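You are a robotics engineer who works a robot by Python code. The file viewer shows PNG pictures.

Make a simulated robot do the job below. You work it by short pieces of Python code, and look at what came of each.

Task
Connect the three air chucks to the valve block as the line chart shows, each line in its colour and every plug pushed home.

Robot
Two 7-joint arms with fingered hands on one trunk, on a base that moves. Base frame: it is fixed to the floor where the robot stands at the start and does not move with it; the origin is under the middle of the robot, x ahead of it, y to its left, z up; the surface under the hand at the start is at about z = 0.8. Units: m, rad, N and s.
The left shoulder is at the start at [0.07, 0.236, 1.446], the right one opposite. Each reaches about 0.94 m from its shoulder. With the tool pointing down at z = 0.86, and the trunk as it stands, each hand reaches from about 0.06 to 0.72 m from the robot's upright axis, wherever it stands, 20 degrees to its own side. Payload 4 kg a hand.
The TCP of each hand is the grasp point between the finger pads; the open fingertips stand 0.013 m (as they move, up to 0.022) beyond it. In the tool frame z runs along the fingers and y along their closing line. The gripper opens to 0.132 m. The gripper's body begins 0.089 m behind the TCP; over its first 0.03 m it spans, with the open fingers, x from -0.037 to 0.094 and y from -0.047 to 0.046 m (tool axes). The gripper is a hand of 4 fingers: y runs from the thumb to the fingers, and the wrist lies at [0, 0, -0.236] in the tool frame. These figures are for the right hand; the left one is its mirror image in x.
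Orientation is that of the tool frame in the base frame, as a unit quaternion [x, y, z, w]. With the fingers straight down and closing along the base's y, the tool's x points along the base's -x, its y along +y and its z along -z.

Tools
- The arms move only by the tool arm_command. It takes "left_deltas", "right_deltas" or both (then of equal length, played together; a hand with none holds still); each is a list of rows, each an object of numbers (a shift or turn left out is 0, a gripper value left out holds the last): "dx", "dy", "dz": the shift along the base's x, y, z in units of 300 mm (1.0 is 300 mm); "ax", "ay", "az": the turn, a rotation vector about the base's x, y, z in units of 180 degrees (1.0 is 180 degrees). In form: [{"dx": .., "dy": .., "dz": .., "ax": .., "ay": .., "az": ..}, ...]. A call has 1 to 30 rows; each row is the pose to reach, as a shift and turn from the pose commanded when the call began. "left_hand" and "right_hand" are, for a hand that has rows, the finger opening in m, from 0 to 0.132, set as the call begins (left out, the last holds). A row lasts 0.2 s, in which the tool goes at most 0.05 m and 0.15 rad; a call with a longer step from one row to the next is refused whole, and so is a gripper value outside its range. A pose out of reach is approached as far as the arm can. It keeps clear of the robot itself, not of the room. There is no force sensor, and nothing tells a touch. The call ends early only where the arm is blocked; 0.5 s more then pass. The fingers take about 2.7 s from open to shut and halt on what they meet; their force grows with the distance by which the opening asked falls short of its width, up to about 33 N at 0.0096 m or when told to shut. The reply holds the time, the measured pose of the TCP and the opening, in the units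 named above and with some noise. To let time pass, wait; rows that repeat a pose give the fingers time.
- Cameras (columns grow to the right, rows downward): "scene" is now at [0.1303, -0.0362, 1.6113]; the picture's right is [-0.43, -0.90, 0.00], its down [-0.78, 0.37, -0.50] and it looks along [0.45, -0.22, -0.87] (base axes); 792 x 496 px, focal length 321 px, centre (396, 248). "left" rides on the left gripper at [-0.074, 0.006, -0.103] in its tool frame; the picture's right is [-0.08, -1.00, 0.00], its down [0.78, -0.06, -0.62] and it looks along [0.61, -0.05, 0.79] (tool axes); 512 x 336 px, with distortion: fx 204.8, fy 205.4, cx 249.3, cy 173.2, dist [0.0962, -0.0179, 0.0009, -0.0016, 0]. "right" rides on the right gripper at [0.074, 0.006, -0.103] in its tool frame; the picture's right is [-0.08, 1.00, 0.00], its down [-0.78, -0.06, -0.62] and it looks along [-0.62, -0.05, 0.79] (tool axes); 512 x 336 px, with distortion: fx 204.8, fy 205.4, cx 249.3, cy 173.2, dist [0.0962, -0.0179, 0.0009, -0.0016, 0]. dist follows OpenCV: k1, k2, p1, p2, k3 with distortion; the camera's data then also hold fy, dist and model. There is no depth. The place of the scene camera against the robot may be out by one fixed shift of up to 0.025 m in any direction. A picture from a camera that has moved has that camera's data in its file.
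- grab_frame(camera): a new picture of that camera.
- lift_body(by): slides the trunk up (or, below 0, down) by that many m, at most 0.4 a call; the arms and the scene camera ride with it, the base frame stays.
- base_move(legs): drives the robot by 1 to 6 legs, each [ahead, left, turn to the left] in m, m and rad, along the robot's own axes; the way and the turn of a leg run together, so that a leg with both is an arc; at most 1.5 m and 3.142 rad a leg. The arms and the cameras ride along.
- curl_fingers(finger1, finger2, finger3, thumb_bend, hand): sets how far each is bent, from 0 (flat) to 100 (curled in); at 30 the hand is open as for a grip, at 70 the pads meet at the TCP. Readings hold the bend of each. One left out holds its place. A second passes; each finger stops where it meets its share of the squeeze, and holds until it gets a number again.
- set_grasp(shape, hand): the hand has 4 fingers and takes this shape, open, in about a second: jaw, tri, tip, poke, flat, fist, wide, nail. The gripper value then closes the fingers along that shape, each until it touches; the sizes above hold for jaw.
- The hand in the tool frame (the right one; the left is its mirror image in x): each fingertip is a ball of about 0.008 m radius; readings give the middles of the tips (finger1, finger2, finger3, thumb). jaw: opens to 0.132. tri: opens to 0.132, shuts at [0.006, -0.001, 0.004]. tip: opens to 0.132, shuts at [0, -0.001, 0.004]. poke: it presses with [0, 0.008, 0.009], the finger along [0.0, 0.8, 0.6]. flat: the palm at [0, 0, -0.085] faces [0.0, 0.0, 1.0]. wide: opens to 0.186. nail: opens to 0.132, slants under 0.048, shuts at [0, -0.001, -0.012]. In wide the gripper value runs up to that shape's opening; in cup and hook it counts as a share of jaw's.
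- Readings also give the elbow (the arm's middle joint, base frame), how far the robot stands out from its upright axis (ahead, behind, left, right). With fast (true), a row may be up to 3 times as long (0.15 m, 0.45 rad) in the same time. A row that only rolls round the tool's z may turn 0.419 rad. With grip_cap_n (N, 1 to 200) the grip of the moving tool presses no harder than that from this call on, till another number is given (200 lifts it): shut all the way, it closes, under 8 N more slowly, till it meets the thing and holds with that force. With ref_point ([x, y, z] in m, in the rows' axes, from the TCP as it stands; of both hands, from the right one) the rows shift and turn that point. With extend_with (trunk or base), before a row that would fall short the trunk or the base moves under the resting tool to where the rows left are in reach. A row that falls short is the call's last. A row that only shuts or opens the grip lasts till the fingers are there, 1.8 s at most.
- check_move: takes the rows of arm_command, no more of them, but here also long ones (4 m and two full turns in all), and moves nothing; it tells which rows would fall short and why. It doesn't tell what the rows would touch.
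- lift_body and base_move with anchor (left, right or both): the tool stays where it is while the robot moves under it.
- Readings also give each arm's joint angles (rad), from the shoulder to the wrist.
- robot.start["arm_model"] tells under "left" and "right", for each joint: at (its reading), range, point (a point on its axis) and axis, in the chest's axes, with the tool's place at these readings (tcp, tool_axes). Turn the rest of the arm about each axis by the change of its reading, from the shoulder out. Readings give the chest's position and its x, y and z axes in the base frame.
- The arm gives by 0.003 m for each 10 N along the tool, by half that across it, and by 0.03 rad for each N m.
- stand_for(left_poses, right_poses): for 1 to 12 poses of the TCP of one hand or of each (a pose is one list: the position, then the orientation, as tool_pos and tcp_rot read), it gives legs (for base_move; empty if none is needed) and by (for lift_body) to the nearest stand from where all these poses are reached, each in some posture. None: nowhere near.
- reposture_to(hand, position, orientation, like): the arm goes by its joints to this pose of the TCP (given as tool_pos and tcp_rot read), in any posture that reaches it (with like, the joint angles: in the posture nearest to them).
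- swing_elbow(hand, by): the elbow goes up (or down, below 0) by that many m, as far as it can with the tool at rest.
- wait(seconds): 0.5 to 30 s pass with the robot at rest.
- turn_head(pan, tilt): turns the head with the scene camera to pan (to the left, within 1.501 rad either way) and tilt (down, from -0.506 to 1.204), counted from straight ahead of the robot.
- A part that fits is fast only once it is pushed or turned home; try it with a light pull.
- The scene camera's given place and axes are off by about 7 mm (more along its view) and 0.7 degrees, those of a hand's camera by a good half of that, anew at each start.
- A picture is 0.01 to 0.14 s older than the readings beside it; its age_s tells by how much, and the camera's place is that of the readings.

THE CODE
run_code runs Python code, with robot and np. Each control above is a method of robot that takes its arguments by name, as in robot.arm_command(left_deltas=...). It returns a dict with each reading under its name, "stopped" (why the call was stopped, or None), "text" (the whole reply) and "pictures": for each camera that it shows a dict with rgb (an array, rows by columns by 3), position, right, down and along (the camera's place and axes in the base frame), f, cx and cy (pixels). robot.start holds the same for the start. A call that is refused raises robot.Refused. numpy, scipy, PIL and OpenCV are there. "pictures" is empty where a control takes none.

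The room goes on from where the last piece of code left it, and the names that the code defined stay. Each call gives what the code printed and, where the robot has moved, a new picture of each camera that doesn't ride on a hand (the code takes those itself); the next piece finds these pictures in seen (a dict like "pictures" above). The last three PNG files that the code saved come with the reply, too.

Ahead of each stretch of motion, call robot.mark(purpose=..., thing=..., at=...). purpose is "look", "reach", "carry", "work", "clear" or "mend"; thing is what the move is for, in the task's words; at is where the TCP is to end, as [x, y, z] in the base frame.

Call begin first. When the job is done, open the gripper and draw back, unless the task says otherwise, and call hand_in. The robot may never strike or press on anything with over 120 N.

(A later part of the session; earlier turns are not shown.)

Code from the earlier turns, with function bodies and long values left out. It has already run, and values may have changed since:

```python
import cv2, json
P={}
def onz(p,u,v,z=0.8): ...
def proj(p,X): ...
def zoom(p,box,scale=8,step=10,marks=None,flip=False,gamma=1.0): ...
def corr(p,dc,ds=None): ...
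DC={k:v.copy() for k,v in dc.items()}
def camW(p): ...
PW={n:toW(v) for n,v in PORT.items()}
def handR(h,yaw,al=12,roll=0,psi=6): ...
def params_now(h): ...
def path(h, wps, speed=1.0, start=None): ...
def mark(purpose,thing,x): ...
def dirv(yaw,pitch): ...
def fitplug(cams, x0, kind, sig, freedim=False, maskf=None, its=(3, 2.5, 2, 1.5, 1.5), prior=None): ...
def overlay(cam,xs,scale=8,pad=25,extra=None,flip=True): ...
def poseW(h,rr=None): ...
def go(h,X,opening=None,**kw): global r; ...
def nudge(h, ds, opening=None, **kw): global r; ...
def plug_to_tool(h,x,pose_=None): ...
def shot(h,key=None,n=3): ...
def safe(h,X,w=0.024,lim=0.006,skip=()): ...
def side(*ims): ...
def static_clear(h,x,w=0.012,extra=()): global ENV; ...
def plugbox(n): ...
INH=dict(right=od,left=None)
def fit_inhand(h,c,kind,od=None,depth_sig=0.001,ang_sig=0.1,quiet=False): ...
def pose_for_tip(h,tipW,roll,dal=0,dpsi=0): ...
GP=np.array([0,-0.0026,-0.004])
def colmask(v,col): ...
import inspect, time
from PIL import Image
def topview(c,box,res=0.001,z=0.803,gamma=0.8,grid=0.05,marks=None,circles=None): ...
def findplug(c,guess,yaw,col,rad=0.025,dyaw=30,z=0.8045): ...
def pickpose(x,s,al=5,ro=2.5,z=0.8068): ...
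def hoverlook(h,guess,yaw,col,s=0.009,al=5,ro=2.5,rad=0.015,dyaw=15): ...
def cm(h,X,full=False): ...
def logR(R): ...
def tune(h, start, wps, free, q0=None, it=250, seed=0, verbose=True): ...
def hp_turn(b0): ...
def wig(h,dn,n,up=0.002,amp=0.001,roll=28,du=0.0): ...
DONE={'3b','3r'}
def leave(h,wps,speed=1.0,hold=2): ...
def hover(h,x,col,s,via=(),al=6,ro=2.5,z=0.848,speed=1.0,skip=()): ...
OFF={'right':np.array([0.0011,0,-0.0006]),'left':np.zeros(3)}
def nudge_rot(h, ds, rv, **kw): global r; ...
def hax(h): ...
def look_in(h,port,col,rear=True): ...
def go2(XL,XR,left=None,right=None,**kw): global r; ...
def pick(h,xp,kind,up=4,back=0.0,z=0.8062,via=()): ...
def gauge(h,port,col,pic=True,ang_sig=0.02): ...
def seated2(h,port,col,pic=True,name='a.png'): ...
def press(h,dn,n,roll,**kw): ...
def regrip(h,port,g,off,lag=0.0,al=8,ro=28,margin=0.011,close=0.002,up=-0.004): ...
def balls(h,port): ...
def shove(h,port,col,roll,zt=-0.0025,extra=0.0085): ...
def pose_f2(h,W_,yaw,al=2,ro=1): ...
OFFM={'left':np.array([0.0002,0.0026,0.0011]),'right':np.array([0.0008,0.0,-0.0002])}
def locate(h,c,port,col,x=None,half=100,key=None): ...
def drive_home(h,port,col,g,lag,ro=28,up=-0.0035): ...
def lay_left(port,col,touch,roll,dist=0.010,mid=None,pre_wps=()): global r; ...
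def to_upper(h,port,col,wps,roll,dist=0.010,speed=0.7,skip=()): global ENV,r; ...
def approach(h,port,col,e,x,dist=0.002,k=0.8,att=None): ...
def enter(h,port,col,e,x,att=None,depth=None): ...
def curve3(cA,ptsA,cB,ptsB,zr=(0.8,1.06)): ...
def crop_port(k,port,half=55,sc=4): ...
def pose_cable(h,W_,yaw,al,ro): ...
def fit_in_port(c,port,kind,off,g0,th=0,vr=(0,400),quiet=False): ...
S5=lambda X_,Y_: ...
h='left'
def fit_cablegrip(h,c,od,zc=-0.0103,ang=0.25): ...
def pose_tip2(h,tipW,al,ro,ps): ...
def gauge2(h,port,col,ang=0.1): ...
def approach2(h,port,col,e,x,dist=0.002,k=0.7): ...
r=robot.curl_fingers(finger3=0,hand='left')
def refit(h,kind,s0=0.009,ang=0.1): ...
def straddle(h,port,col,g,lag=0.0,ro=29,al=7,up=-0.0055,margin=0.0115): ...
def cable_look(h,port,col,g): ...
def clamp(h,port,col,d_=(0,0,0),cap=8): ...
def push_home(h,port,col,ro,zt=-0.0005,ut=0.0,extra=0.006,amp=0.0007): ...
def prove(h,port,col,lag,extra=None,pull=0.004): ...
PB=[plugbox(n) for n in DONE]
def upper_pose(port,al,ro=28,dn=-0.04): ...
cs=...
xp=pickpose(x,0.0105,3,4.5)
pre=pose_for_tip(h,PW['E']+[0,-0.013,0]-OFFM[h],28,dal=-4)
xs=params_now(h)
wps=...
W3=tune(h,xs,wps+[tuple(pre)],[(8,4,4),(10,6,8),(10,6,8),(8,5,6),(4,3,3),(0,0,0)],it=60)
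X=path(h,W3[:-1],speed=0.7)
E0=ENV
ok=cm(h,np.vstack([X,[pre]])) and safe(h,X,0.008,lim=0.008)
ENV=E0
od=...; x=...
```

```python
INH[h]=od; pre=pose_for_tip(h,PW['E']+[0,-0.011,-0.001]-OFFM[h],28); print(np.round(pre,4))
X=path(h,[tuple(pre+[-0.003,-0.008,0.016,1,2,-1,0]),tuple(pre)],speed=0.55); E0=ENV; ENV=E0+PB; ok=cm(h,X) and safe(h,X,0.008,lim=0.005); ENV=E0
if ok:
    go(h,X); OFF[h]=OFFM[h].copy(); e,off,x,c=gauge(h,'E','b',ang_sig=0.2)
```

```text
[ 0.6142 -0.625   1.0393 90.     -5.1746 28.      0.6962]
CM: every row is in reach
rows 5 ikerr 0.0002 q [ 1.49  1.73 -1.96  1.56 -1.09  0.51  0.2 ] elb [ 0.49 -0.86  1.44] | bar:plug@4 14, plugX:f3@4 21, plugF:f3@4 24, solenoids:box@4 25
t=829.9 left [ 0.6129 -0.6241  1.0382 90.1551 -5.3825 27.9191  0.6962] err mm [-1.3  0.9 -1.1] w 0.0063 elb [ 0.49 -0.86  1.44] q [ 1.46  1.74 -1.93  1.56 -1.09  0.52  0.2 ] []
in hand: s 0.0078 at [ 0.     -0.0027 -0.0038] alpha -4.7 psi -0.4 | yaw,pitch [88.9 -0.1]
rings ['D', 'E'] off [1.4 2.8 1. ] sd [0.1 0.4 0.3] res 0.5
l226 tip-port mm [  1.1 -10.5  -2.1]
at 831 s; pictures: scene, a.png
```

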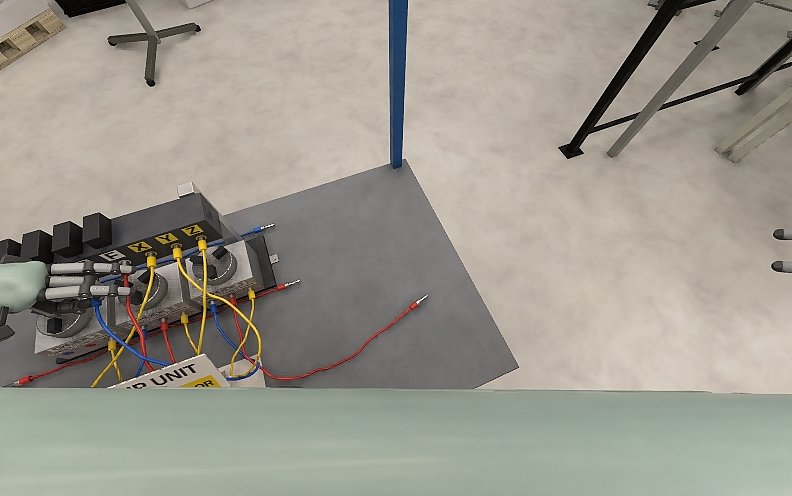

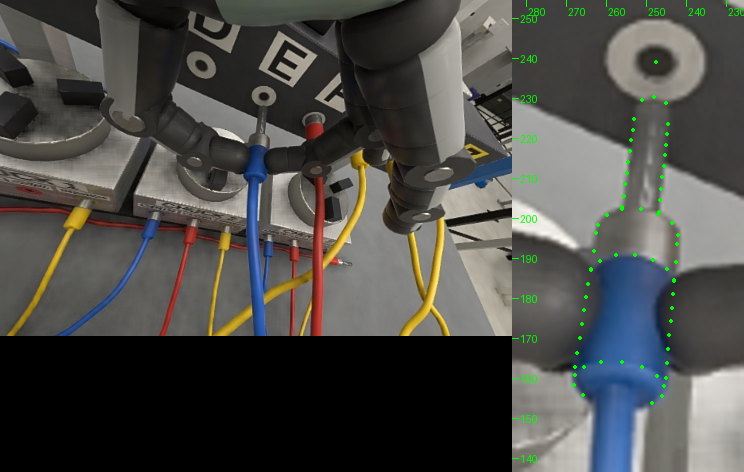

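```python
BIAS=np.array([-0.0008,-0.0017,0.0017])
def to_mouth(h,port,col,e,dist=0.0015):
    t=e+BIAS; sh=np.array([-t[0],-dist-t[1],-t[2]]); nudge(h,[sh*[0.6,0.4,0.6],sh*[1,0.8,1],sh])
    e,off,x,c=gauge(h,port,col,ang_sig=0.2); uv=proj(c,[PW[port]-off])[0]; u_,v_=int(uv[0]),int(uv[1])
    side(Image.open('a.png'),zoom(c,(u_-17,v_-26,u_+18,v_+14),12,flip=True,gamma=0.6)).save('a.png'); print('with bias',np.round((e+BIAS)*1000,1)); return e,off,x,c
mark('work','blue plug into port E',np.r_[PW['E']+[0,-0.038,0]]); e,off,x,c=to_mouth(h,'E','b',e)
```

```text
t=831.4 left [ 0.6143 -0.6134  1.04   90.0817 -5.3343 28.0412  0.6962] asked [-0.3 10.7  0.4] moved [ 1.4 10.7  1.8] w 0.0063 None []
in hand: s 0.0077 at [ 0.     -0.0025 -0.0037] alpha -7.1 psi -0.1 | yaw,pitch [90.2  1.9]
rings ['D', 'E'] off [ 0.4  2.5 -0. ] sd [0.1 0.4 0.3] res 0.2
l227 tip-port mm [ 0.6 -0.1  0.7]
with bias [-0.2 -1.8  2.4]
at 832 s; pictures: scene, a.png
```

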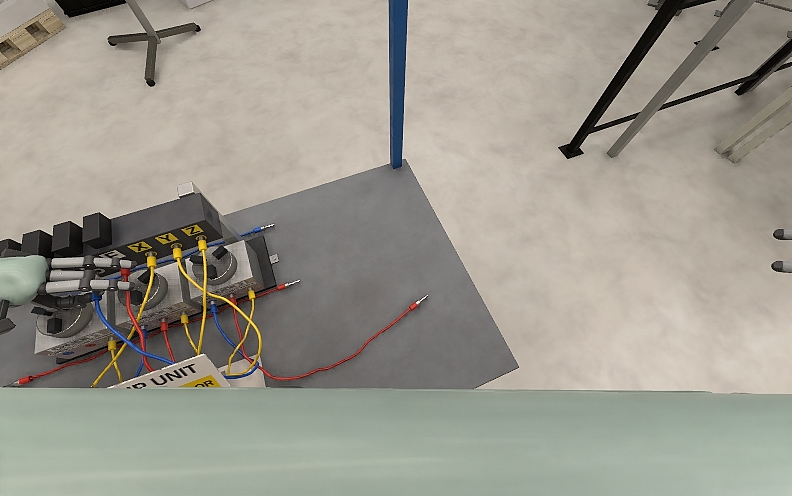

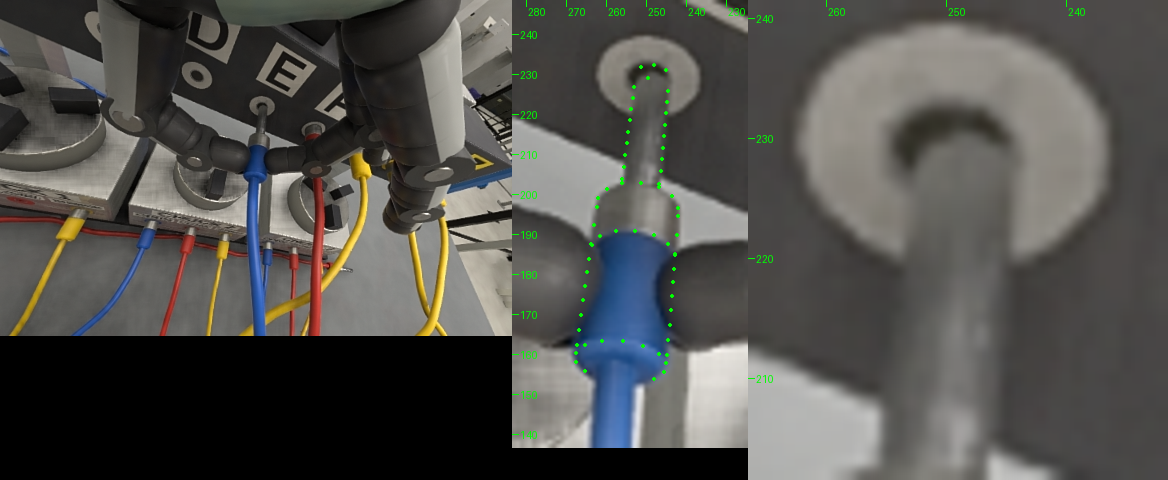

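```python
def ease_in(h,port,col,ro,lat,dn=0.0075):
    lat=np.array(lat,float); rows=[lat]+[lat+w for w in wig(h,dn,5,up=0,amp=0.0005,roll=ro)]
    p0,R0=poseW(h); nudge(h,rows); p1,R1=poseW(h); lag=dn-(p1+R1@GP-p0-R0@GP)[1]
    g,off,c=seated2(h,port,col,name='a.png'); uv=proj(c,[PW[port]-off])[0]; u_,v_=int(uv[0]),int(uv[1])
    side(Image.open('a.png'),zoom(c,(u_-17,v_-26,u_+18,v_+14),12,flip=True,gamma=0.6)).save('a.png'); print('lag',round(lag*1000,1),r[h+'_fingertips']); return g,lag
g,lag=ease_in(h,'E','b',28,[-0.0010,0,-0.0006])
```

```text
t=833.7 left [ 0.6137 -0.6064  1.0383 90.1338 -5.322  27.9783  0.6962] asked [-1.   7.5 -0.6] moved [-0.6  7.  -1.7] w 0.0063 None []
rings ['D', 'E'] off [0.3 3.1 0.6] sd [0.1 0.5 0.4] res 0.1
l228 E gap mm 25.2 q 0.91 | G [ -0.2 -44.   -2. ] balls [ -3.3 -43.3   4.6]
lag 0.5 [[-0.0233, 0.0782, 0.0028], [0.0, 0.0097, -0.0109], [0.0223, 0.0782, 0.0044], [0.0005, -0.0151, -0.0127]]
at 834 s; pictures: scene, a.png
```

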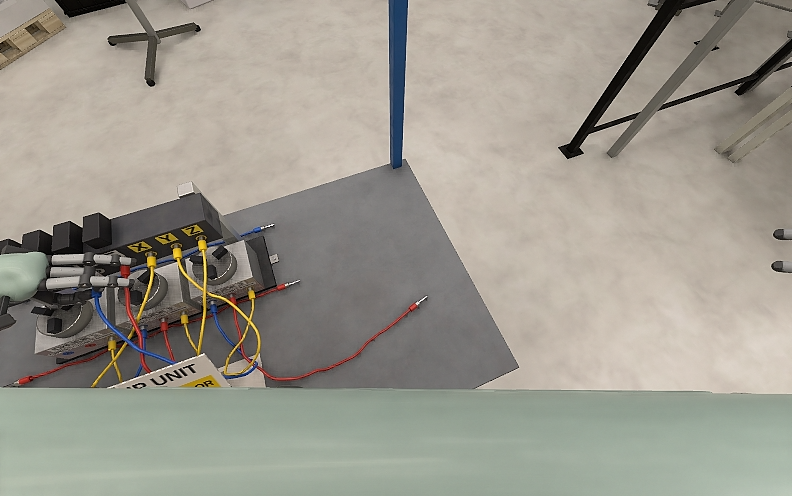

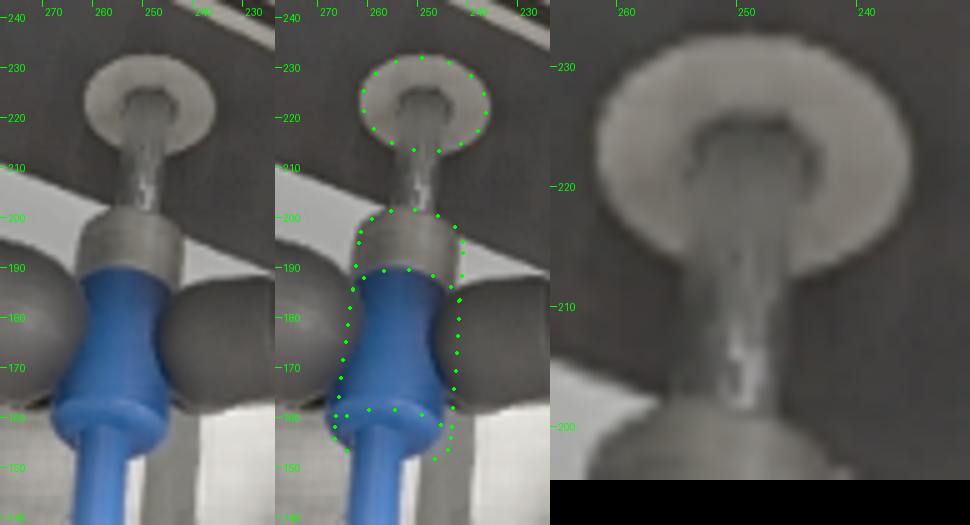

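```python
def to_seal(h,port,col,ro,g,al=1.5):
    p,R=poseW(h); G=p+R@GP+OFF[h]-PW[port]; dn=g-0.018; lat=np.array([np.clip(0.0005-G[0],-.0015,.0015),0,np.clip(-0.001-G[2],-.0015,.0015)])
    rv=logR(handR(h,90,max(al,params_now(h)[4]),ro,0.5)@R.T); nudge_rot(h,[lat*min(1,t*2)+[0,dn*t,0] for t in(0.22,0.44,0.66,0.88,1)],rv)
    g,off,c=seated2(h,port,col,name='b.png'); print(r[h+'_fingertips'],static_clear(h,params_now(h)+np.r_[off,0,0,0,0],0.008,[plugbox(n) for n in DONE])); return g
g=to_seal(h,'E','b',28,g)
if g<0.0205: xx,t=straddle(h,'E','b',g-0.0008)
```

```text
t=835.5 [ 0.6149 -0.5997  1.0389 90.0071  1.0293 28.1572  0.6962] asked [0.7 7.2 1. ] moved [1.3 7.5 0.6] None
rings ['D', 'E'] off [-0.3  2.3  0.4] sd [0.1 0.5 0.4] res 0.2
l229 E gap mm 19.4 q 0.85 | G [  0.4 -37.3  -1.6] balls [ -2.7 -37.4   5. ]
[[-0.0233, 0.0782, 0.0028], [0.0, 0.0097, -0.0109], [0.0223, 0.0782, 0.0044], [0.0005, -0.0151, -0.0127]] bar:f3 4, solenoids:f3 14, plugF:f2 15, plugX:f3 21, plugY:f3 60
t=838.4 left [ 0.6163 -0.6207  1.0282 89.9174  7.0708 29.0994  1.    ] err mm [-0.5  0.6  0.2] w 0.0202 elb [ 0.48 -0.91  1.44] q [ 1.49  1.89 -2.01  1.71 -0.81  0.42  0.26] []
rings ['D', 'E'] off [0.3 2.4 1.1] sd [0.1 0.6 0.3] res 0.4
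l230 E gap mm 31.6 q 0.71 | G [  2.5 -57.5 -11.6] balls [ -0.6 -58.4  -5. ]
rear [  2.5 -45.6  -2.7] gap 16.8 yaw,pitch [93.   2.9] sd [0.3 0.8 0.6]
rear [  2.2 -46.1  -2.2] gap 17.2 yaw,pitch [92.6  2.3] sd [0.3 0.8 0.6]
rear [  2.2 -46.3  -2.2] gap 17.4 yaw,pitch [92.5  2.4] sd [0.3 0.8 0.6]
cable in tool mm [  2.8   1.6 -11.2]
at 838 s; pictures: scene, b.png, a.png
```

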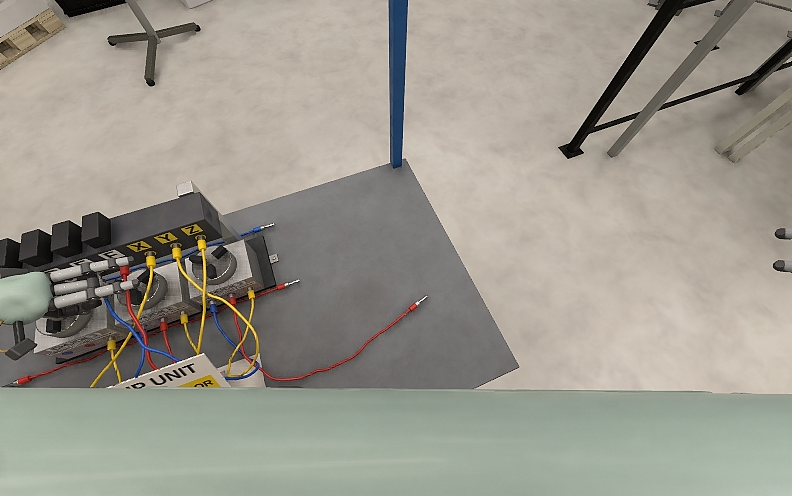

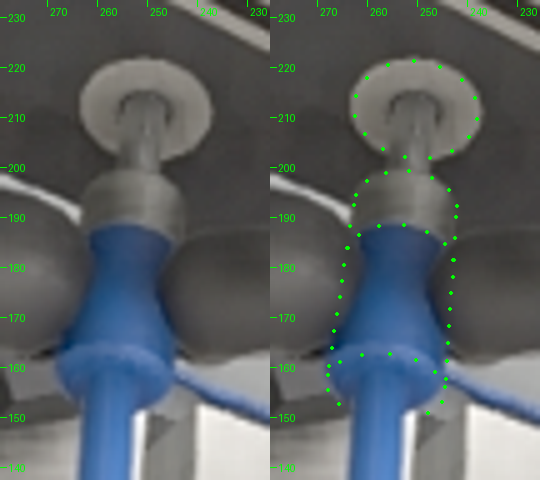

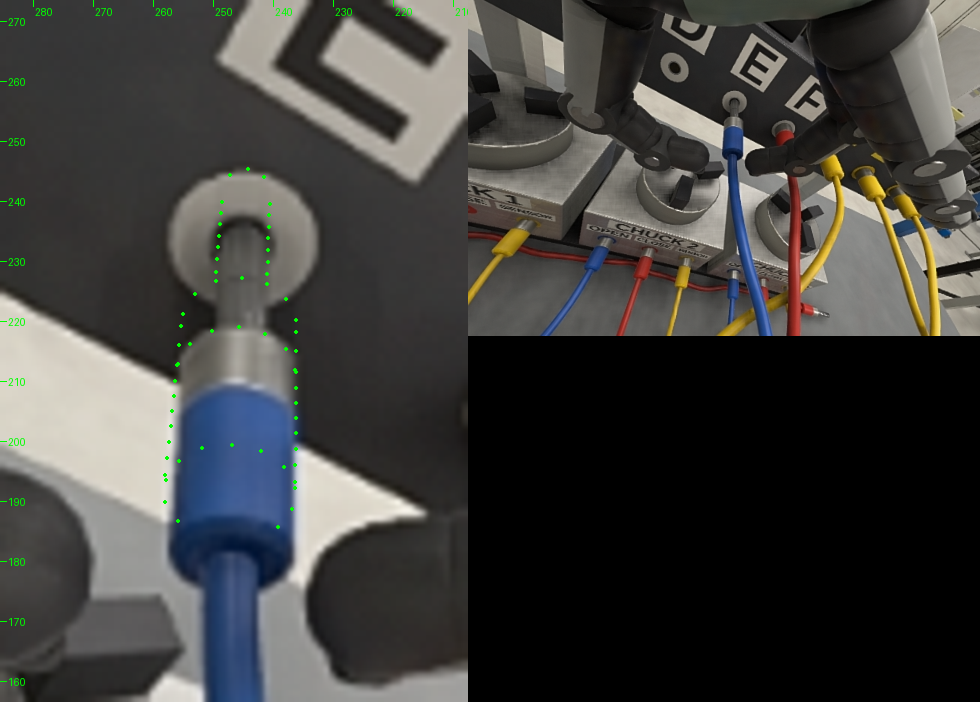

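```python
c=camW(corr(P['l230'],DC['left'])); off=np.array([0.0003,0.0024,0.0011]); ims=[]; p_,R_=poseW(h)
for g0,th,yw in((0.018,12,4),(0.022,8,4),(0.026,4,4)):
    xx=fit_in_port(c,'E','air',off,g0,th); ims.append(overlay(c,[xx],6,12)); print(np.round(R_.T@(xx[:3]-p_)*1000,1))
side(*ims).save('a.png')
```

```text
rear [  1.2 -48.   -9.5] gap 20.0 yaw,pitch [91.5 11.3] sd [0.4 0.9 0.7]
[ 9.7 -3.  -5.3]
rear [  2.5 -48.6  -8.6] gap 20.4 yaw,pitch [92.8 10.3] sd [0.4 0.9 0.6]
[ 9.2 -1.4 -5.5]
rear [  3.7 -53.6  -4.6] gap 24.9 yaw,pitch [93.1  4.5] sd [0.5 1.2 0.9]
[ 4.7  1.7 -9. ]
at 838 s; pictures: a.png
```

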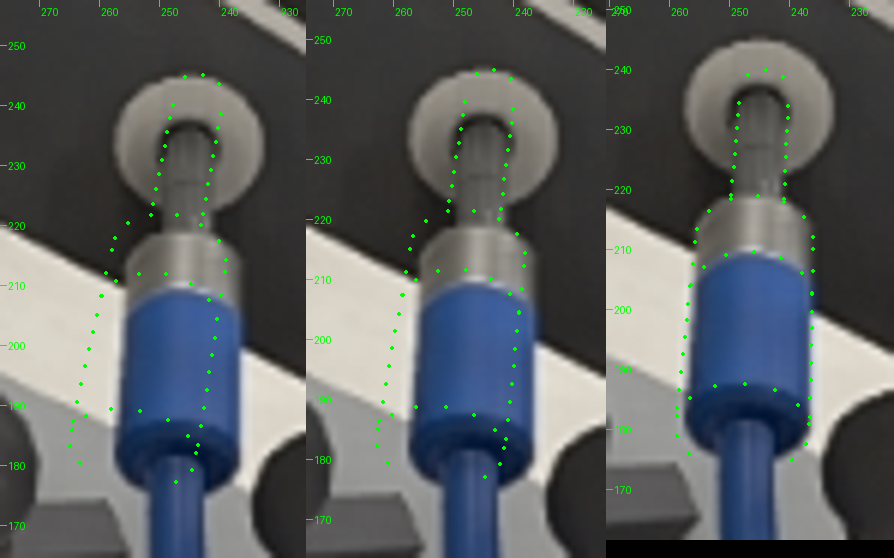

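```python
def fit_port2(c,port,col,off,gr=(0.0,0.031),vmin=0):
    kind='sen' if col=='y' else 'air'; P0=PW[port]-off; cmk=np.clip(colmask(c['rgb'],col),0,1); cmk=np.clip(cmk/np.percentile(cmk[150:235,230:275],90),0,1)
    an=np.linspace(0,6.283,16,endpoint=False); S=5; u0,v0,u1,v1=215,max(140,vmin),290,245
    M=cv2.resize(cmk[v0:v1,u0:u1].astype(np.float32),None,fx=S,fy=S,interpolation=cv2.INTER_LINEAR)-0.5; best=(-1e9,)
    for g0 in np.arange(*gr,0.0015):
        for th in np.arange(-4,17,2):
            for yw in np.arange(82,101,2):
                d=dirv(np.radians(yw),np.radians(th)); a_=np.cross(d,[0,0,1]); a_/=np.linalg.norm(a_); b_=np.cross(d,a_); ring=0.0069*(np.outer(np.cos(an),a_)+np.outer(np.sin(an),b_)); o=P0-d*(g0+0.029)
                uv=(proj(c,np.vstack([o+ring,o+d*0.0195+ring]))-[u0,v0]+0.5)*S; hull=cv2.convexHull(uv.astype(np.int32)); m=np.zeros(M.shape,np.uint8); cv2.fillConvexPoly(m,hull,1); v=M[m>0].sum()
                if v>best[0]: best=(v,o,np.radians(yw),np.radians(th),g0)
    def prior(y):
        d=dirv(*y[3:5]); t=(P0[1]-y[1])/d[1]; q=y[:3]+t*d-P0; return [q[0]/0.0005,q[2]/0.0005]
    x,sd=fitplug([c],np.r_[best[1],best[2],best[3]],kind,[.003,.004,.004,.1,.15],maskf=lambda cam,L,q:(q[:,1]>vmin)*1.0,prior=prior,its=(2,1.5,1.5))
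    print('coarse',round(best[4]*1000,1),np.round(np.degrees(best[2:4])),'| rear',np.round((x[:3]-P0)*1000,1),'gap',round((np.linalg.norm(x[:3]-P0)-0.029)*1000,1),'yaw,pitch',np.round(np.degrees(x[3:5]),1),'sd',np.round(sd[:3]*1000,1)); return x
t0=time.time(); xx=fit_port2(c,'E','b',off,(0.014,0.03)); print(time.time()-t0,np.round(R_.T@(xx[:3]-p_)*1000,1))
c222=camW(corr(P['l222'],DC['left'])); xf=fit_port2(c222,'F','r',np.array([-0.0005,0.0031,0.001]),(0.012,0.03))
side(overlay(c,[xx],7,15),overlay(c222,[xf],7,15)).save('a.png')
```

```text
coarse 18.5 [100.  14.] | rear [  7.  -47.5 -10.2] gap 20.1 yaw,pitch [98.2 11.7] sd [0.3 0.7 0.5]
0.541825532913208 [ 9.9  1.8 -1.8]
coarse 19.5 [90.  4.] | rear [  0.4 -47.4  -4.9] gap 18.7 yaw,pitch [90.5  6. ] sd [0.3 0.8 0.6]
at 838 s; pictures: a.png
```

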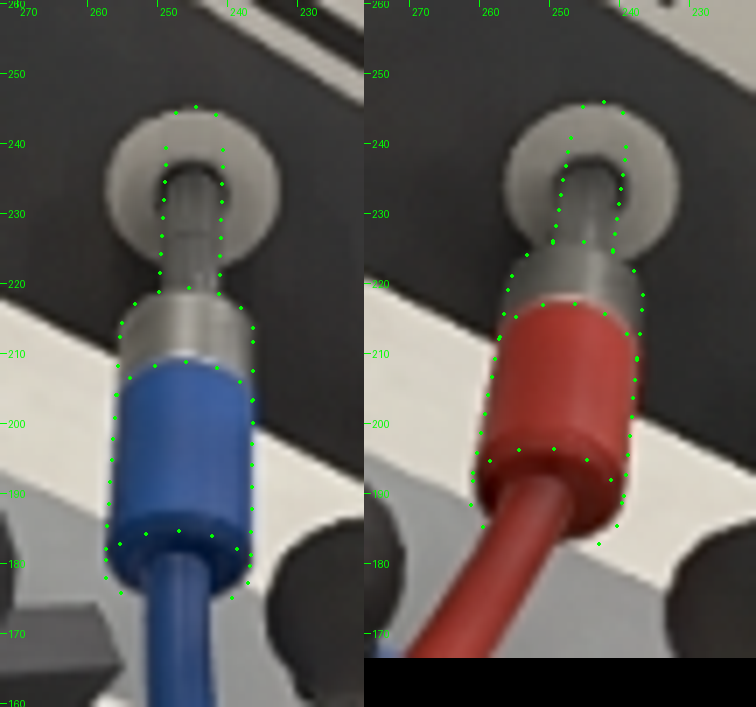

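```python
d_=np.array([0.0062,-0.0014,-0.0055]); nudge(h,[d_*0.5,d_*0.9,d_])
def look_cable2(h,port,col,gr):
    g2,off,c=seated2(h,port,col,pic=False); p,R=poseW(h); xx=fit_port2(c,port,col,off,gr); o,d=plug_to_tool(h,xx,(p,R))
    print('rear in tool mm',np.round(o*1000,1),'dir',np.round(d,2)); side(overlay(c,[xx],7,22),Image.fromarray(c['rgb']).rotate(180)).save('a.png'); return xx,o,d
xx,o_,d_=look_cable2(h,'E','b',(0.014,0.03))
```

```text
t=839.4 left [ 0.6224 -0.6237  1.0223 90.0046  7.0091 29.0272  1.    ] asked [ 6.2 -1.4 -5.5] moved [ 6.1 -3.  -5.8] w 0.0202 None []
rings ['D', 'E'] off [-0.   3.1  1. ] sd [0.1 0.6 0.3] res 0.3
l231 E gap mm 33.0 q 0.63 | G [  8.3 -59.8 -17.5] balls [  5.1 -60.7 -10.9]
coarse 18.5 [100.  14.] | rear [  7.4 -47.5 -10.2] gap 20.1 yaw,pitch [99.  12.1] sd [0.3 0.7 0.5]
rear in tool mm [13.1 -0.1 -9.2] dir [ 0.99 -0.05 -0.14]
at 839 s; pictures: scene, a.png
```

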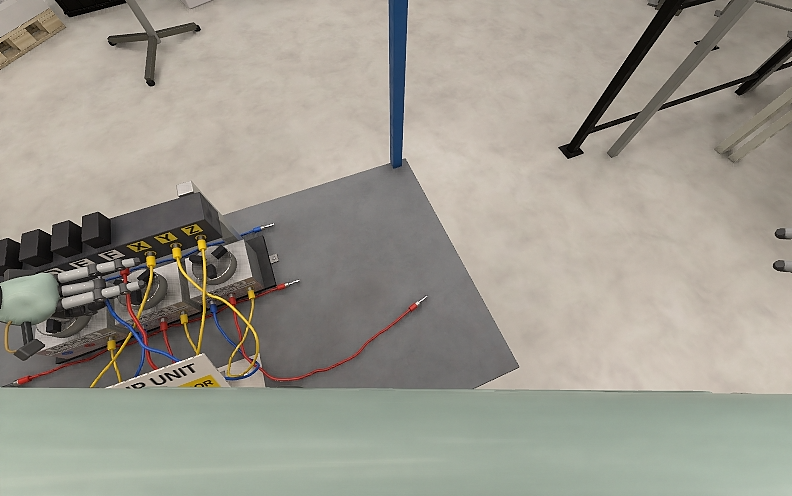

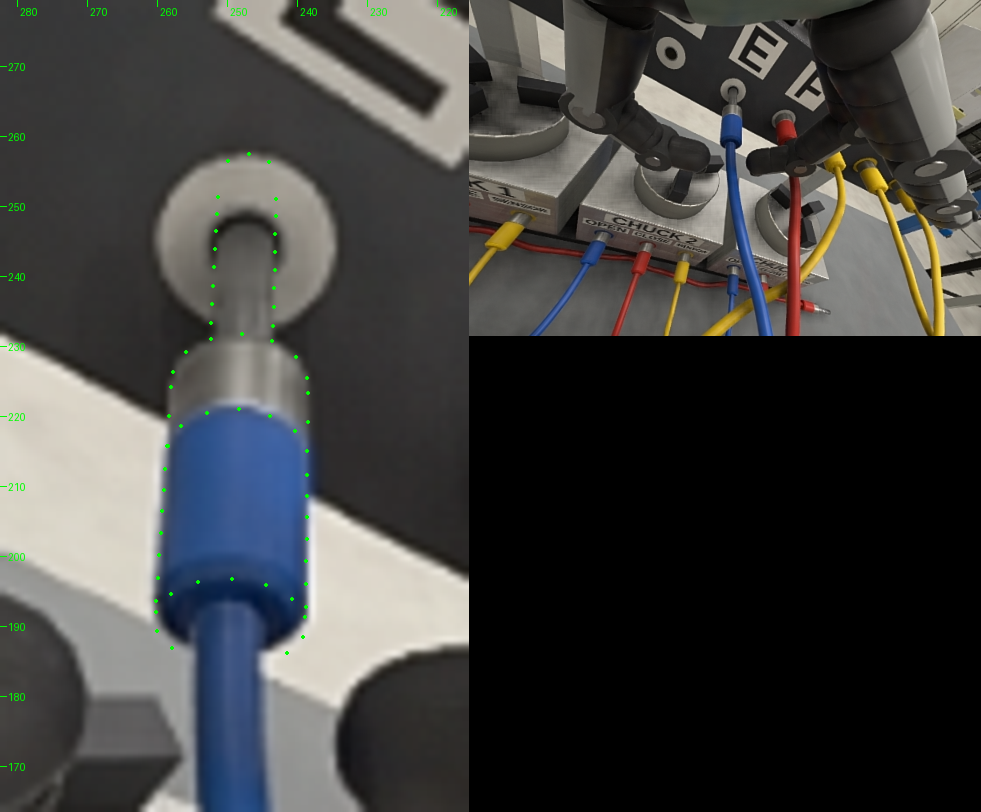

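```python
def widths(k,col,vs):
    img=P[k]['rgb'].astype(float); out=[]
    ch=(img[...,2]-img[...,0]) if col=='b' else (img[...,0]-0.5*(img[...,1]+img[...,2]))
    ch=ch/(img.sum(2)/3+25)
    for v in vs:
        row=ch[v-1:v+2,232:282].mean(0); i=row.argmax(); lo=i; hi=i
        t=0.5*np.median(row[max(0,i-2):i+3])+0.5*np.percentile(row,20)
        while lo>0 and row[lo]>t: lo-=1
        while hi<len(row)-1 and row[hi]>t: hi+=1
        a=lo+(t-row[lo])/(row[lo+1]-row[lo]); b=hi-(t-row[hi])/(row[hi-1]-row[hi]); out.append((round(232+(a+b)/2,1),round(b-a,1)))
    return out
for k,col in(('l231','b'),('l230','b'),('l180','b'),('l181','b'),('l182','b'),('l222','r'),('l223','r'),('l225','r')): print(k,[(float(a),float(b)) for a,b in widths(k,col,(180,172,164,156,148,140))])
side(*[zoom(camW(corr(P[k],DC['left'])),(228,135,278,235),5,flip=True,gamma=0.6) for k in('l231','l180','l181','l174','l223')]).save('a.png')
```

```text
l231 [(249.8, 9.3), (249.6, 9.3), (248.8, 9.4), (247.9, 9.8), (247.0, 9.9), (246.1, 10.3)]
l230 [(247.0, 19.1), (247.1, 8.9), (246.9, 8.9), (246.2, 9.3), (245.5, 9.4), (244.8, 9.7)]
l180 [(253.1, 8.9), (253.3, 11.0), (254.2, 10.7), (256.1, 11.4), (259.1, 12.4), (262.9, 13.3)]
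l181 [(253.1, 8.7), (253.3, 11.7), (254.2, 11.3), (255.4, 12.6), (257.8, 12.0), (260.7, 13.0)]
l182 [(253.8, 9.7), (254.8, 11.6), (256.6, 9.6), (257.7, 12.7), (260.1, 11.7), (262.6, 12.5)]
l222 [(256.2, 10.7), (261.2, 11.4), (266.5, 12.3), (272.3, 13.4), (270.6, -0.7), (281.7, 10.6)]
l223 [(253.8, 9.0), (255.1, 10.9), (256.3, 9.4), (257.1, 9.5), (257.7, 10.0), (258.2, 10.7)]
l225 [(254.2, 7.6), (254.8, 10.5), (255.4, 9.4), (255.4, 10.2), (255.2, 10.3), (255.1, 10.5)]
at 839 s; pictures: a.png
```

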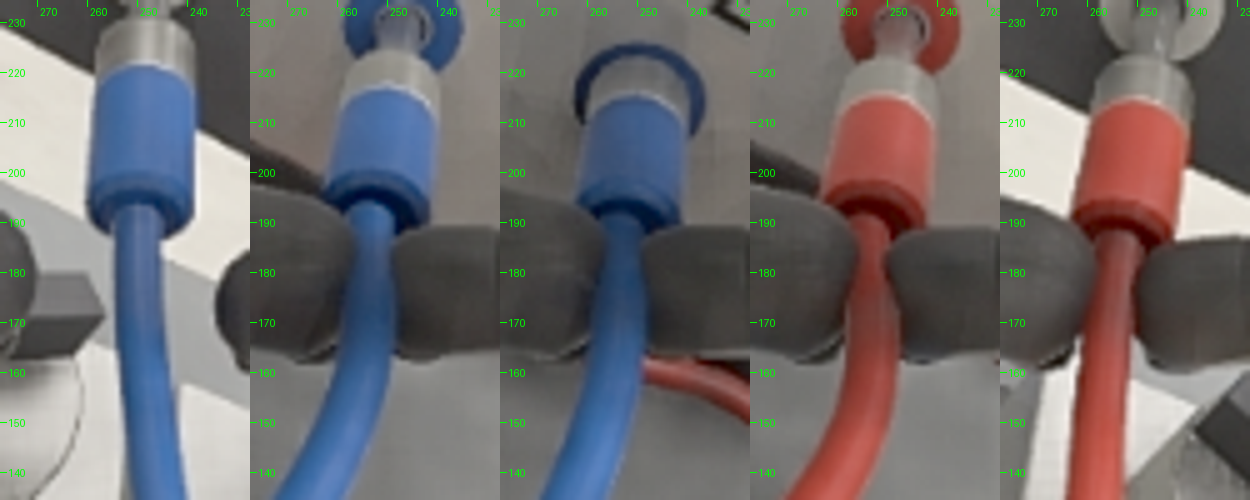

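```python
ey,ez=hax(h); sep,g=clamp(h,'E','b',ey*0.0012+[0,0.0022,0]-ez*0.0005)
```

```text
t=840.4 left [ 0.6225 -0.6202  1.0246 90.02    7.0128 29.0395  1.    ] asked [1.3 2.2 0.1] moved [0.1 3.5 2.2] w 0.0023 None []
tips [ 0.0002  0.0092 -0.0101] [ 0.0005 -0.0134 -0.0118] sep 22.6
rings ['D', 'E'] off [ 0.9  1.9 -0.8] sd [0.1 0.6 0.3] res 0.5
l232 E gap mm 32.6 q 0.76 | G [  9.3 -57.5 -17. ] balls [  6.1 -58.4 -10.5]
at 841 s; pictures: scene, a.png
```

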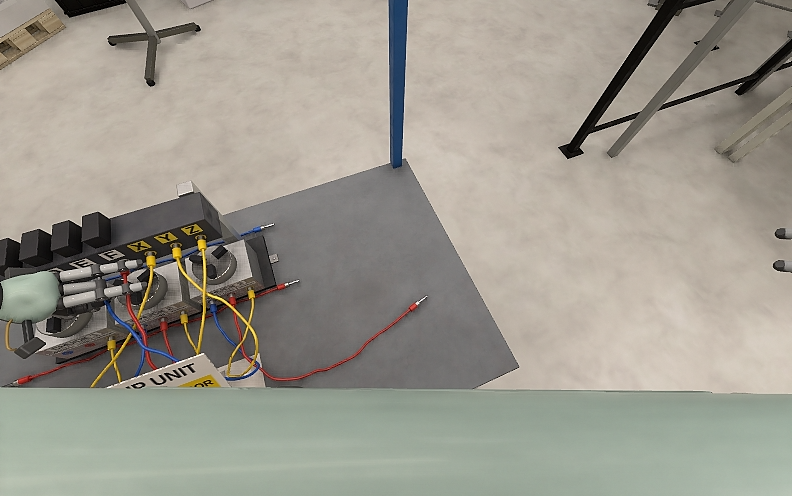

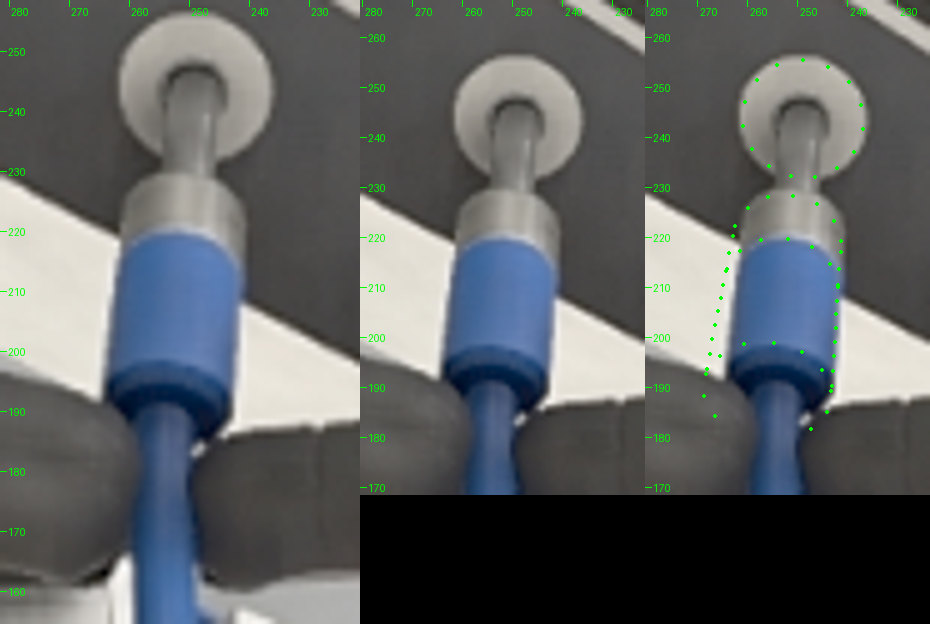

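```python
OFF[h]=np.array([0.0002,0.0028,0.0006]); g,lag=push_home(h,'E','b',29)
```

```text
t=843.9 left [ 0.6184 -0.5983  1.0309 90.182   6.841  29.08    1.    ] asked [-5.4 27.7  8.6] moved [-4.1 22.   6.3] w 0.0012 None []
rings ['D', 'E'] off [-0.4  2.4  0.5] sd [0.1 0.5 0.3] res 0.5
l233 E gap mm 2.2 q 0.82 | G [  3.9 -35.1  -9.4] balls [  0.7 -35.9  -2.9]
lag 5.8 [[-0.0234, 0.0779, 0.0034], [0.0, 0.0082, -0.009], [0.0231, 0.0782, 0.0034], [0.0001, -0.0116, -0.0116]] bar:f3 4, plugF:f2 9, solenoids:f3 16, plugX:f3 16, plugY:f3 56
at 844 s; pictures: scene, a.png
```

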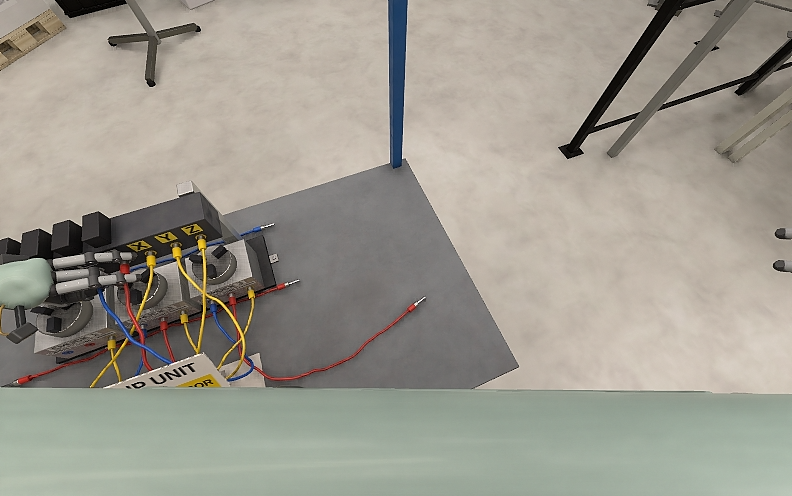

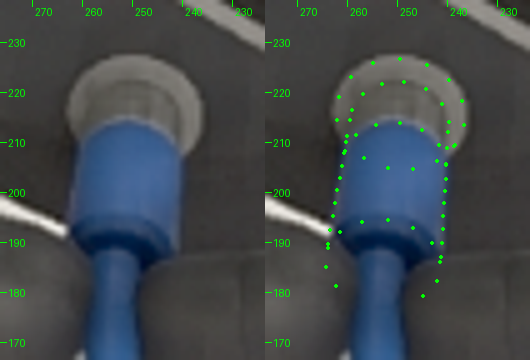

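```python
lag+=press(h,0.0035,5,29,up=0.0022,amp=0.0006,du=-0.0007); g,off,c=seated2(h,'E','b',name='b.png'); print('lag',lag)
if g<0.002: g=prove(h,'E','b',lag,extra=0.0005); side(Image.open('b.png'),Image.open('a.png')).save('a.png'); print(DONE)
```

```text
t=845.3 left [ 0.6173 -0.5969  1.0318 90.2585  6.9452 28.8909  1.    ] asked [-0.7  3.5  2.2] moved [-1.1  1.3  0.9] w 0.0008 None []
rings ['D', 'E'] off [-0.1  2.7  1.1] sd [0.1 0.5 0.3] res 0.1
l234 E gap mm 0.2 q 0.8 | G [  3.1 -33.4  -8. ] balls [ -0.1 -34.3  -1.4]
lag 0.007925741756026903
t=846.7 left [ 0.6179 -0.5997  1.0326 89.9527  7.4991 28.8983  1.    ] asked [  0.  -11.9   0. ] moved [ 0.6 -2.8  0.8] w 0.0008 None []
rings ['D', 'E'] off [-0.1  2.9  1.2] sd [0.1 0.5 0.3] res 0.4
l235 E gap mm 0.4 q 0.81 | G [  3.6 -35.9  -7. ] balls [  0.5 -36.9  -0.5]
[[-0.0234, 0.0779, 0.0034], [0.0, 0.0082, -0.009], [0.0231, 0.0782, 0.0034], [0.0001, -0.0116, -0.0116]]
{'3r', '2r', 'F', '3b', '2y', 'Z', '2b', '1y', 'X', '3y', 'E', 'Y'}
at 847 s; pictures: scene, b.png, a.png
```

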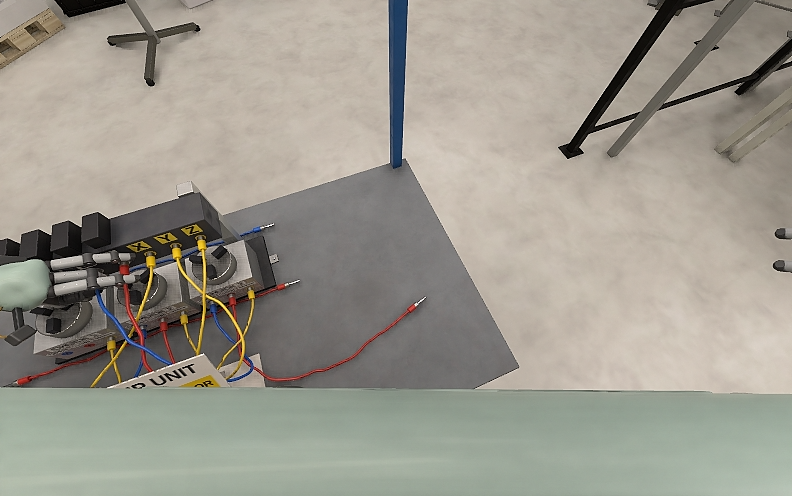

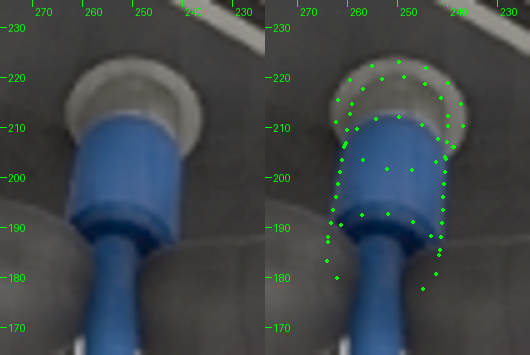

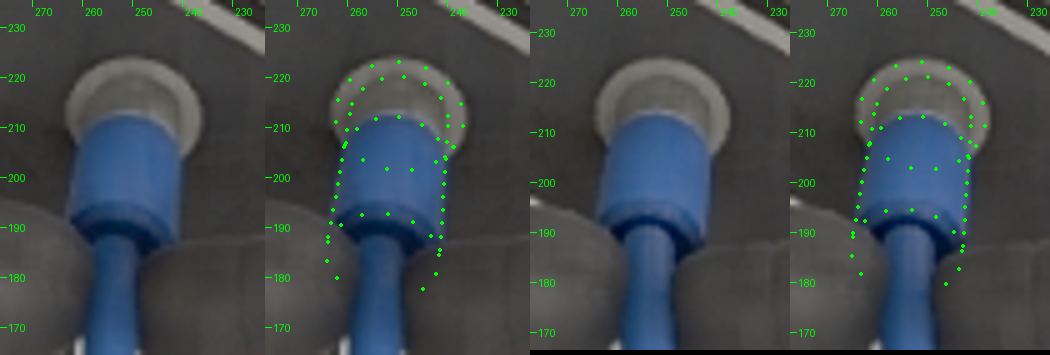

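```python
PB=[plugbox(n) for n in DONE]; cs=shot('scene','s_right2'); g_=onz(cs,411,307,0.8045); print(g_)
x=findplug(cs,g_[:2],22,'r',0.02,25); topview(cs,(0.6,1.4,-1.0,-0.45),0.0007).save('b.png')
xp=pickpose(x,0.011,6); hv=xp.copy(); hv[2]=0.848; a=params_now(h); st=a+[-0.017,-0.006,0.03,0,0,0,0]
wps=[(0.66,-0.64,1.125,88,10,18,0),(0.88,-0.65,1.13,68,8,12,0),(1.10,-0.74,1.0,35,6,6,0),tuple(hv)]
W3=tune(h,st,wps,[(8,4,6),(15,8,8),(10,6,6),(0,0,0)],it=60); X=leave(h,W3)
E0=ENV; ENV=E0+[plugbox(n) for n in DONE if n!='E']; ok=cm(h,np.vstack([X,[xp]])) and safe(h,X,lim=0.003); ENV=E0
if ok:
    mark('reach','red air hose of chuck 3',xp); go(h,X,opening=0.024,grip_cap_n=200); x,xp=hoverlook(h,x[:2]-[0.003,0.003],np.degrees(x[3]),'r',0.011,6,2.5)
```

```text
[ 1.1868 -0.798   0.8045]
plug [ 1.1768 -0.8043  0.8045] yaw 24.2 | coarse [ 1.1773 -0.8045] 22 score 10.3 sd [0.42 0.56]
cost 0.04 its 59
[[88, 10, 18], [68, 8, 12], [35, 6, 6], [24, 6, 2]]
CM: every row is in reach
rows 22 ikerr 0.0001 q [ 1.06  0.13 -1.95  1.51 -0.97 -0.5   0.56] elb [ 0.92 -0.69  1.27] | bar:f3@0 8, plugF:f2@0 9, plugX:f3@0 17, solenoids:f3@0 20
t=852.8 left [ 1.1878 -0.7998  0.8489 24.2167  5.8501  2.4788  0.    ] err mm [ 0.9 -0.   0.9] w 0.0253 elb [ 0.92 -0.68  1.27] q [ 1.08  0.13 -1.97  1.54 -0.96 -0.5   0.58] []
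plug [ 1.1737 -0.8074  0.8041] yaw 17.4 | coarse [ 1.1753 -0.8073] 19 score 13.0 sd [0.3  0.19]
pick [ 1.1842 -0.8042  0.8068 17.4336  6.      2.5     0.    ] now [ 1.1878 -0.7998  0.8489 24.2167  5.8501  2.4788  0.    ]
at 853 s; pictures: scene, b.png, a.png
```

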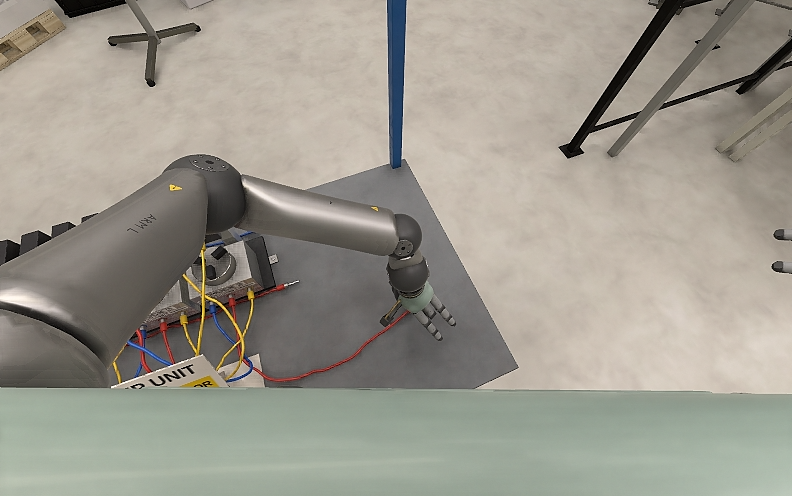

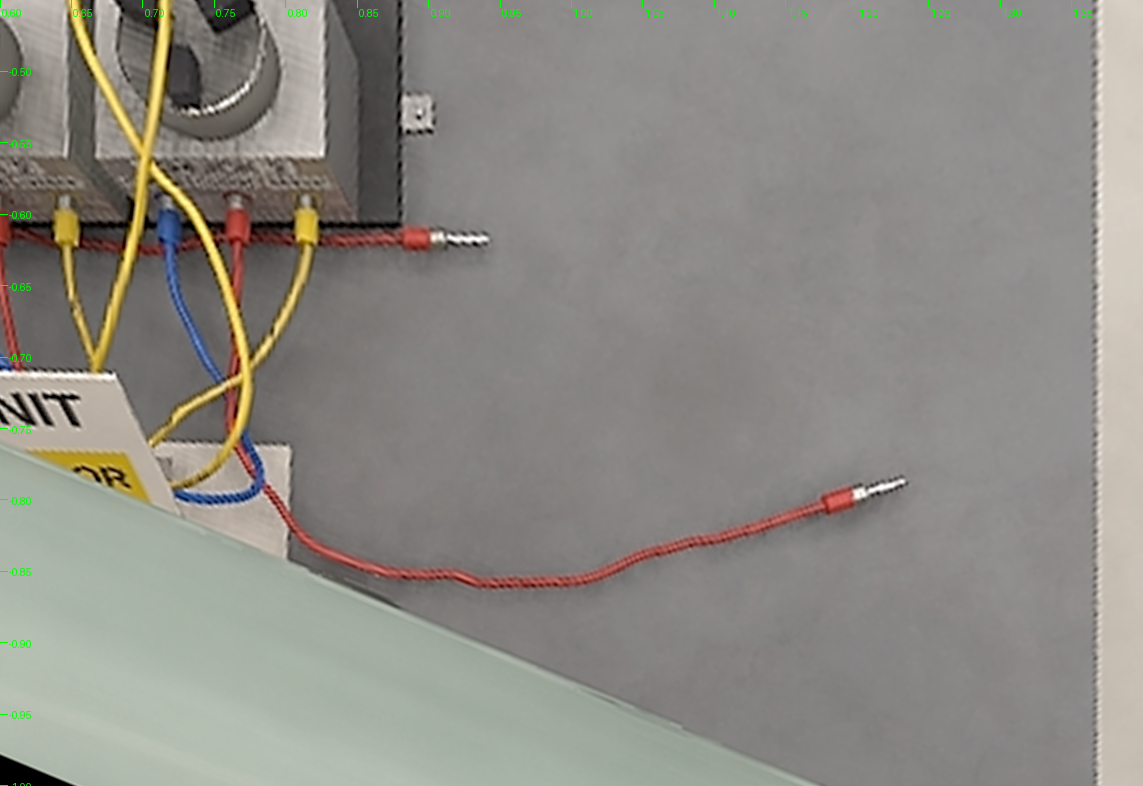

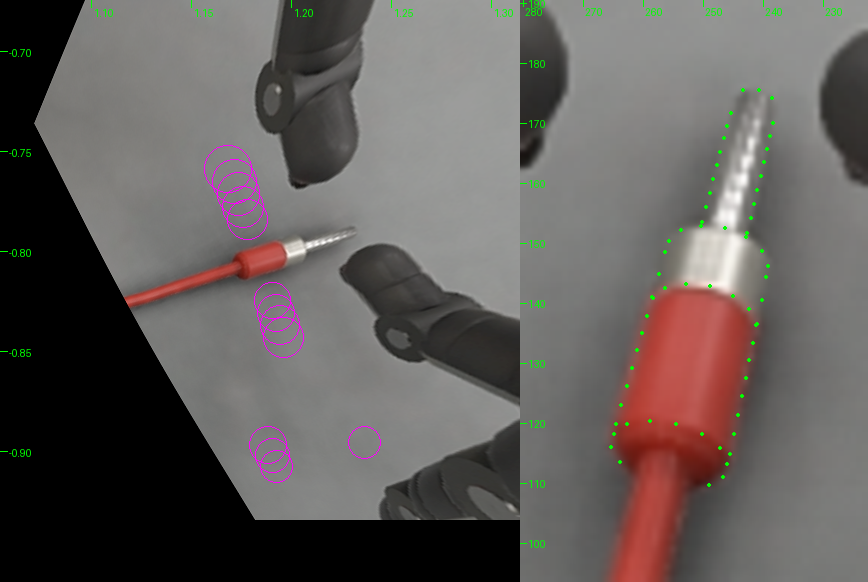

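```python
xp=pickpose(x,0.0105,6,2.5); ok=pick(h,xp,'air',back=0.012)
if ok: x,od=refit(h,'air',0.007)
```

```text
CM: every row is in reach
rows 3 ikerr 0.0001 q [ 1.03  0.1  -2.04  1.41 -0.84 -0.45  0.38] elb [ 0.93 -0.7   1.26] | bar:forearm@2 193, chart:forearm@2 210, postR:forearm@0 228, solenoids:forearm@0 280
t=853.8 left [ 1.1836 -0.8046  0.8078 17.3319  6.1232  2.2751  0.    ] err mm [-0.2 -0.3  1.6] w 0.0258 elb [ 0.92 -0.69  1.26] q [ 1.02  0.11 -2.04  1.43 -0.84 -0.48  0.39] []
t=855.9 left [ 1.1839 -0.8088  0.809  17.4209  5.899   3.2568  0.    ] asked [0 0 0] moved [ 0.3 -4.2  1.2] w 0.0094 None []
t=857.2 left [ 1.1707 -0.8093  0.838  17.5011  6.0333  2.4865  0.    ] asked [-11.4  -3.6  32. ] moved [-13.2  -0.5  28.9] w 0.0093 None []
in hand: s 0.0071 at [ 0.     -0.0025 -0.0037] alpha 3.5 psi -0.1 | yaw,pitch [17.5  2.5]
[[-0.0226, 0.0873, -0.0008], [-0.0005, 0.011, -0.0118], [0.0233, 0.0834, 0.0007], [0.0003, -0.0164, -0.0128]] [16.0, 73.0, 21.0, 56.0]
in hand: s 0.0071 at [ 0.     -0.0025 -0.0037] alpha 3.5 psi -0.1 | yaw,pitch [17.5  2.6]
in hand: s 0.0072 at [ 0.     -0.0024 -0.0038] alpha 3.5 psi -0.1 | yaw,pitch [17.5  2.5]
in hand: s 0.0072 at [ 0.     -0.0024 -0.0038] alpha 3.5 psi -0.1 | yaw,pitch [17.5  2.5]
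at 857 s; pictures: scene, a.png
```

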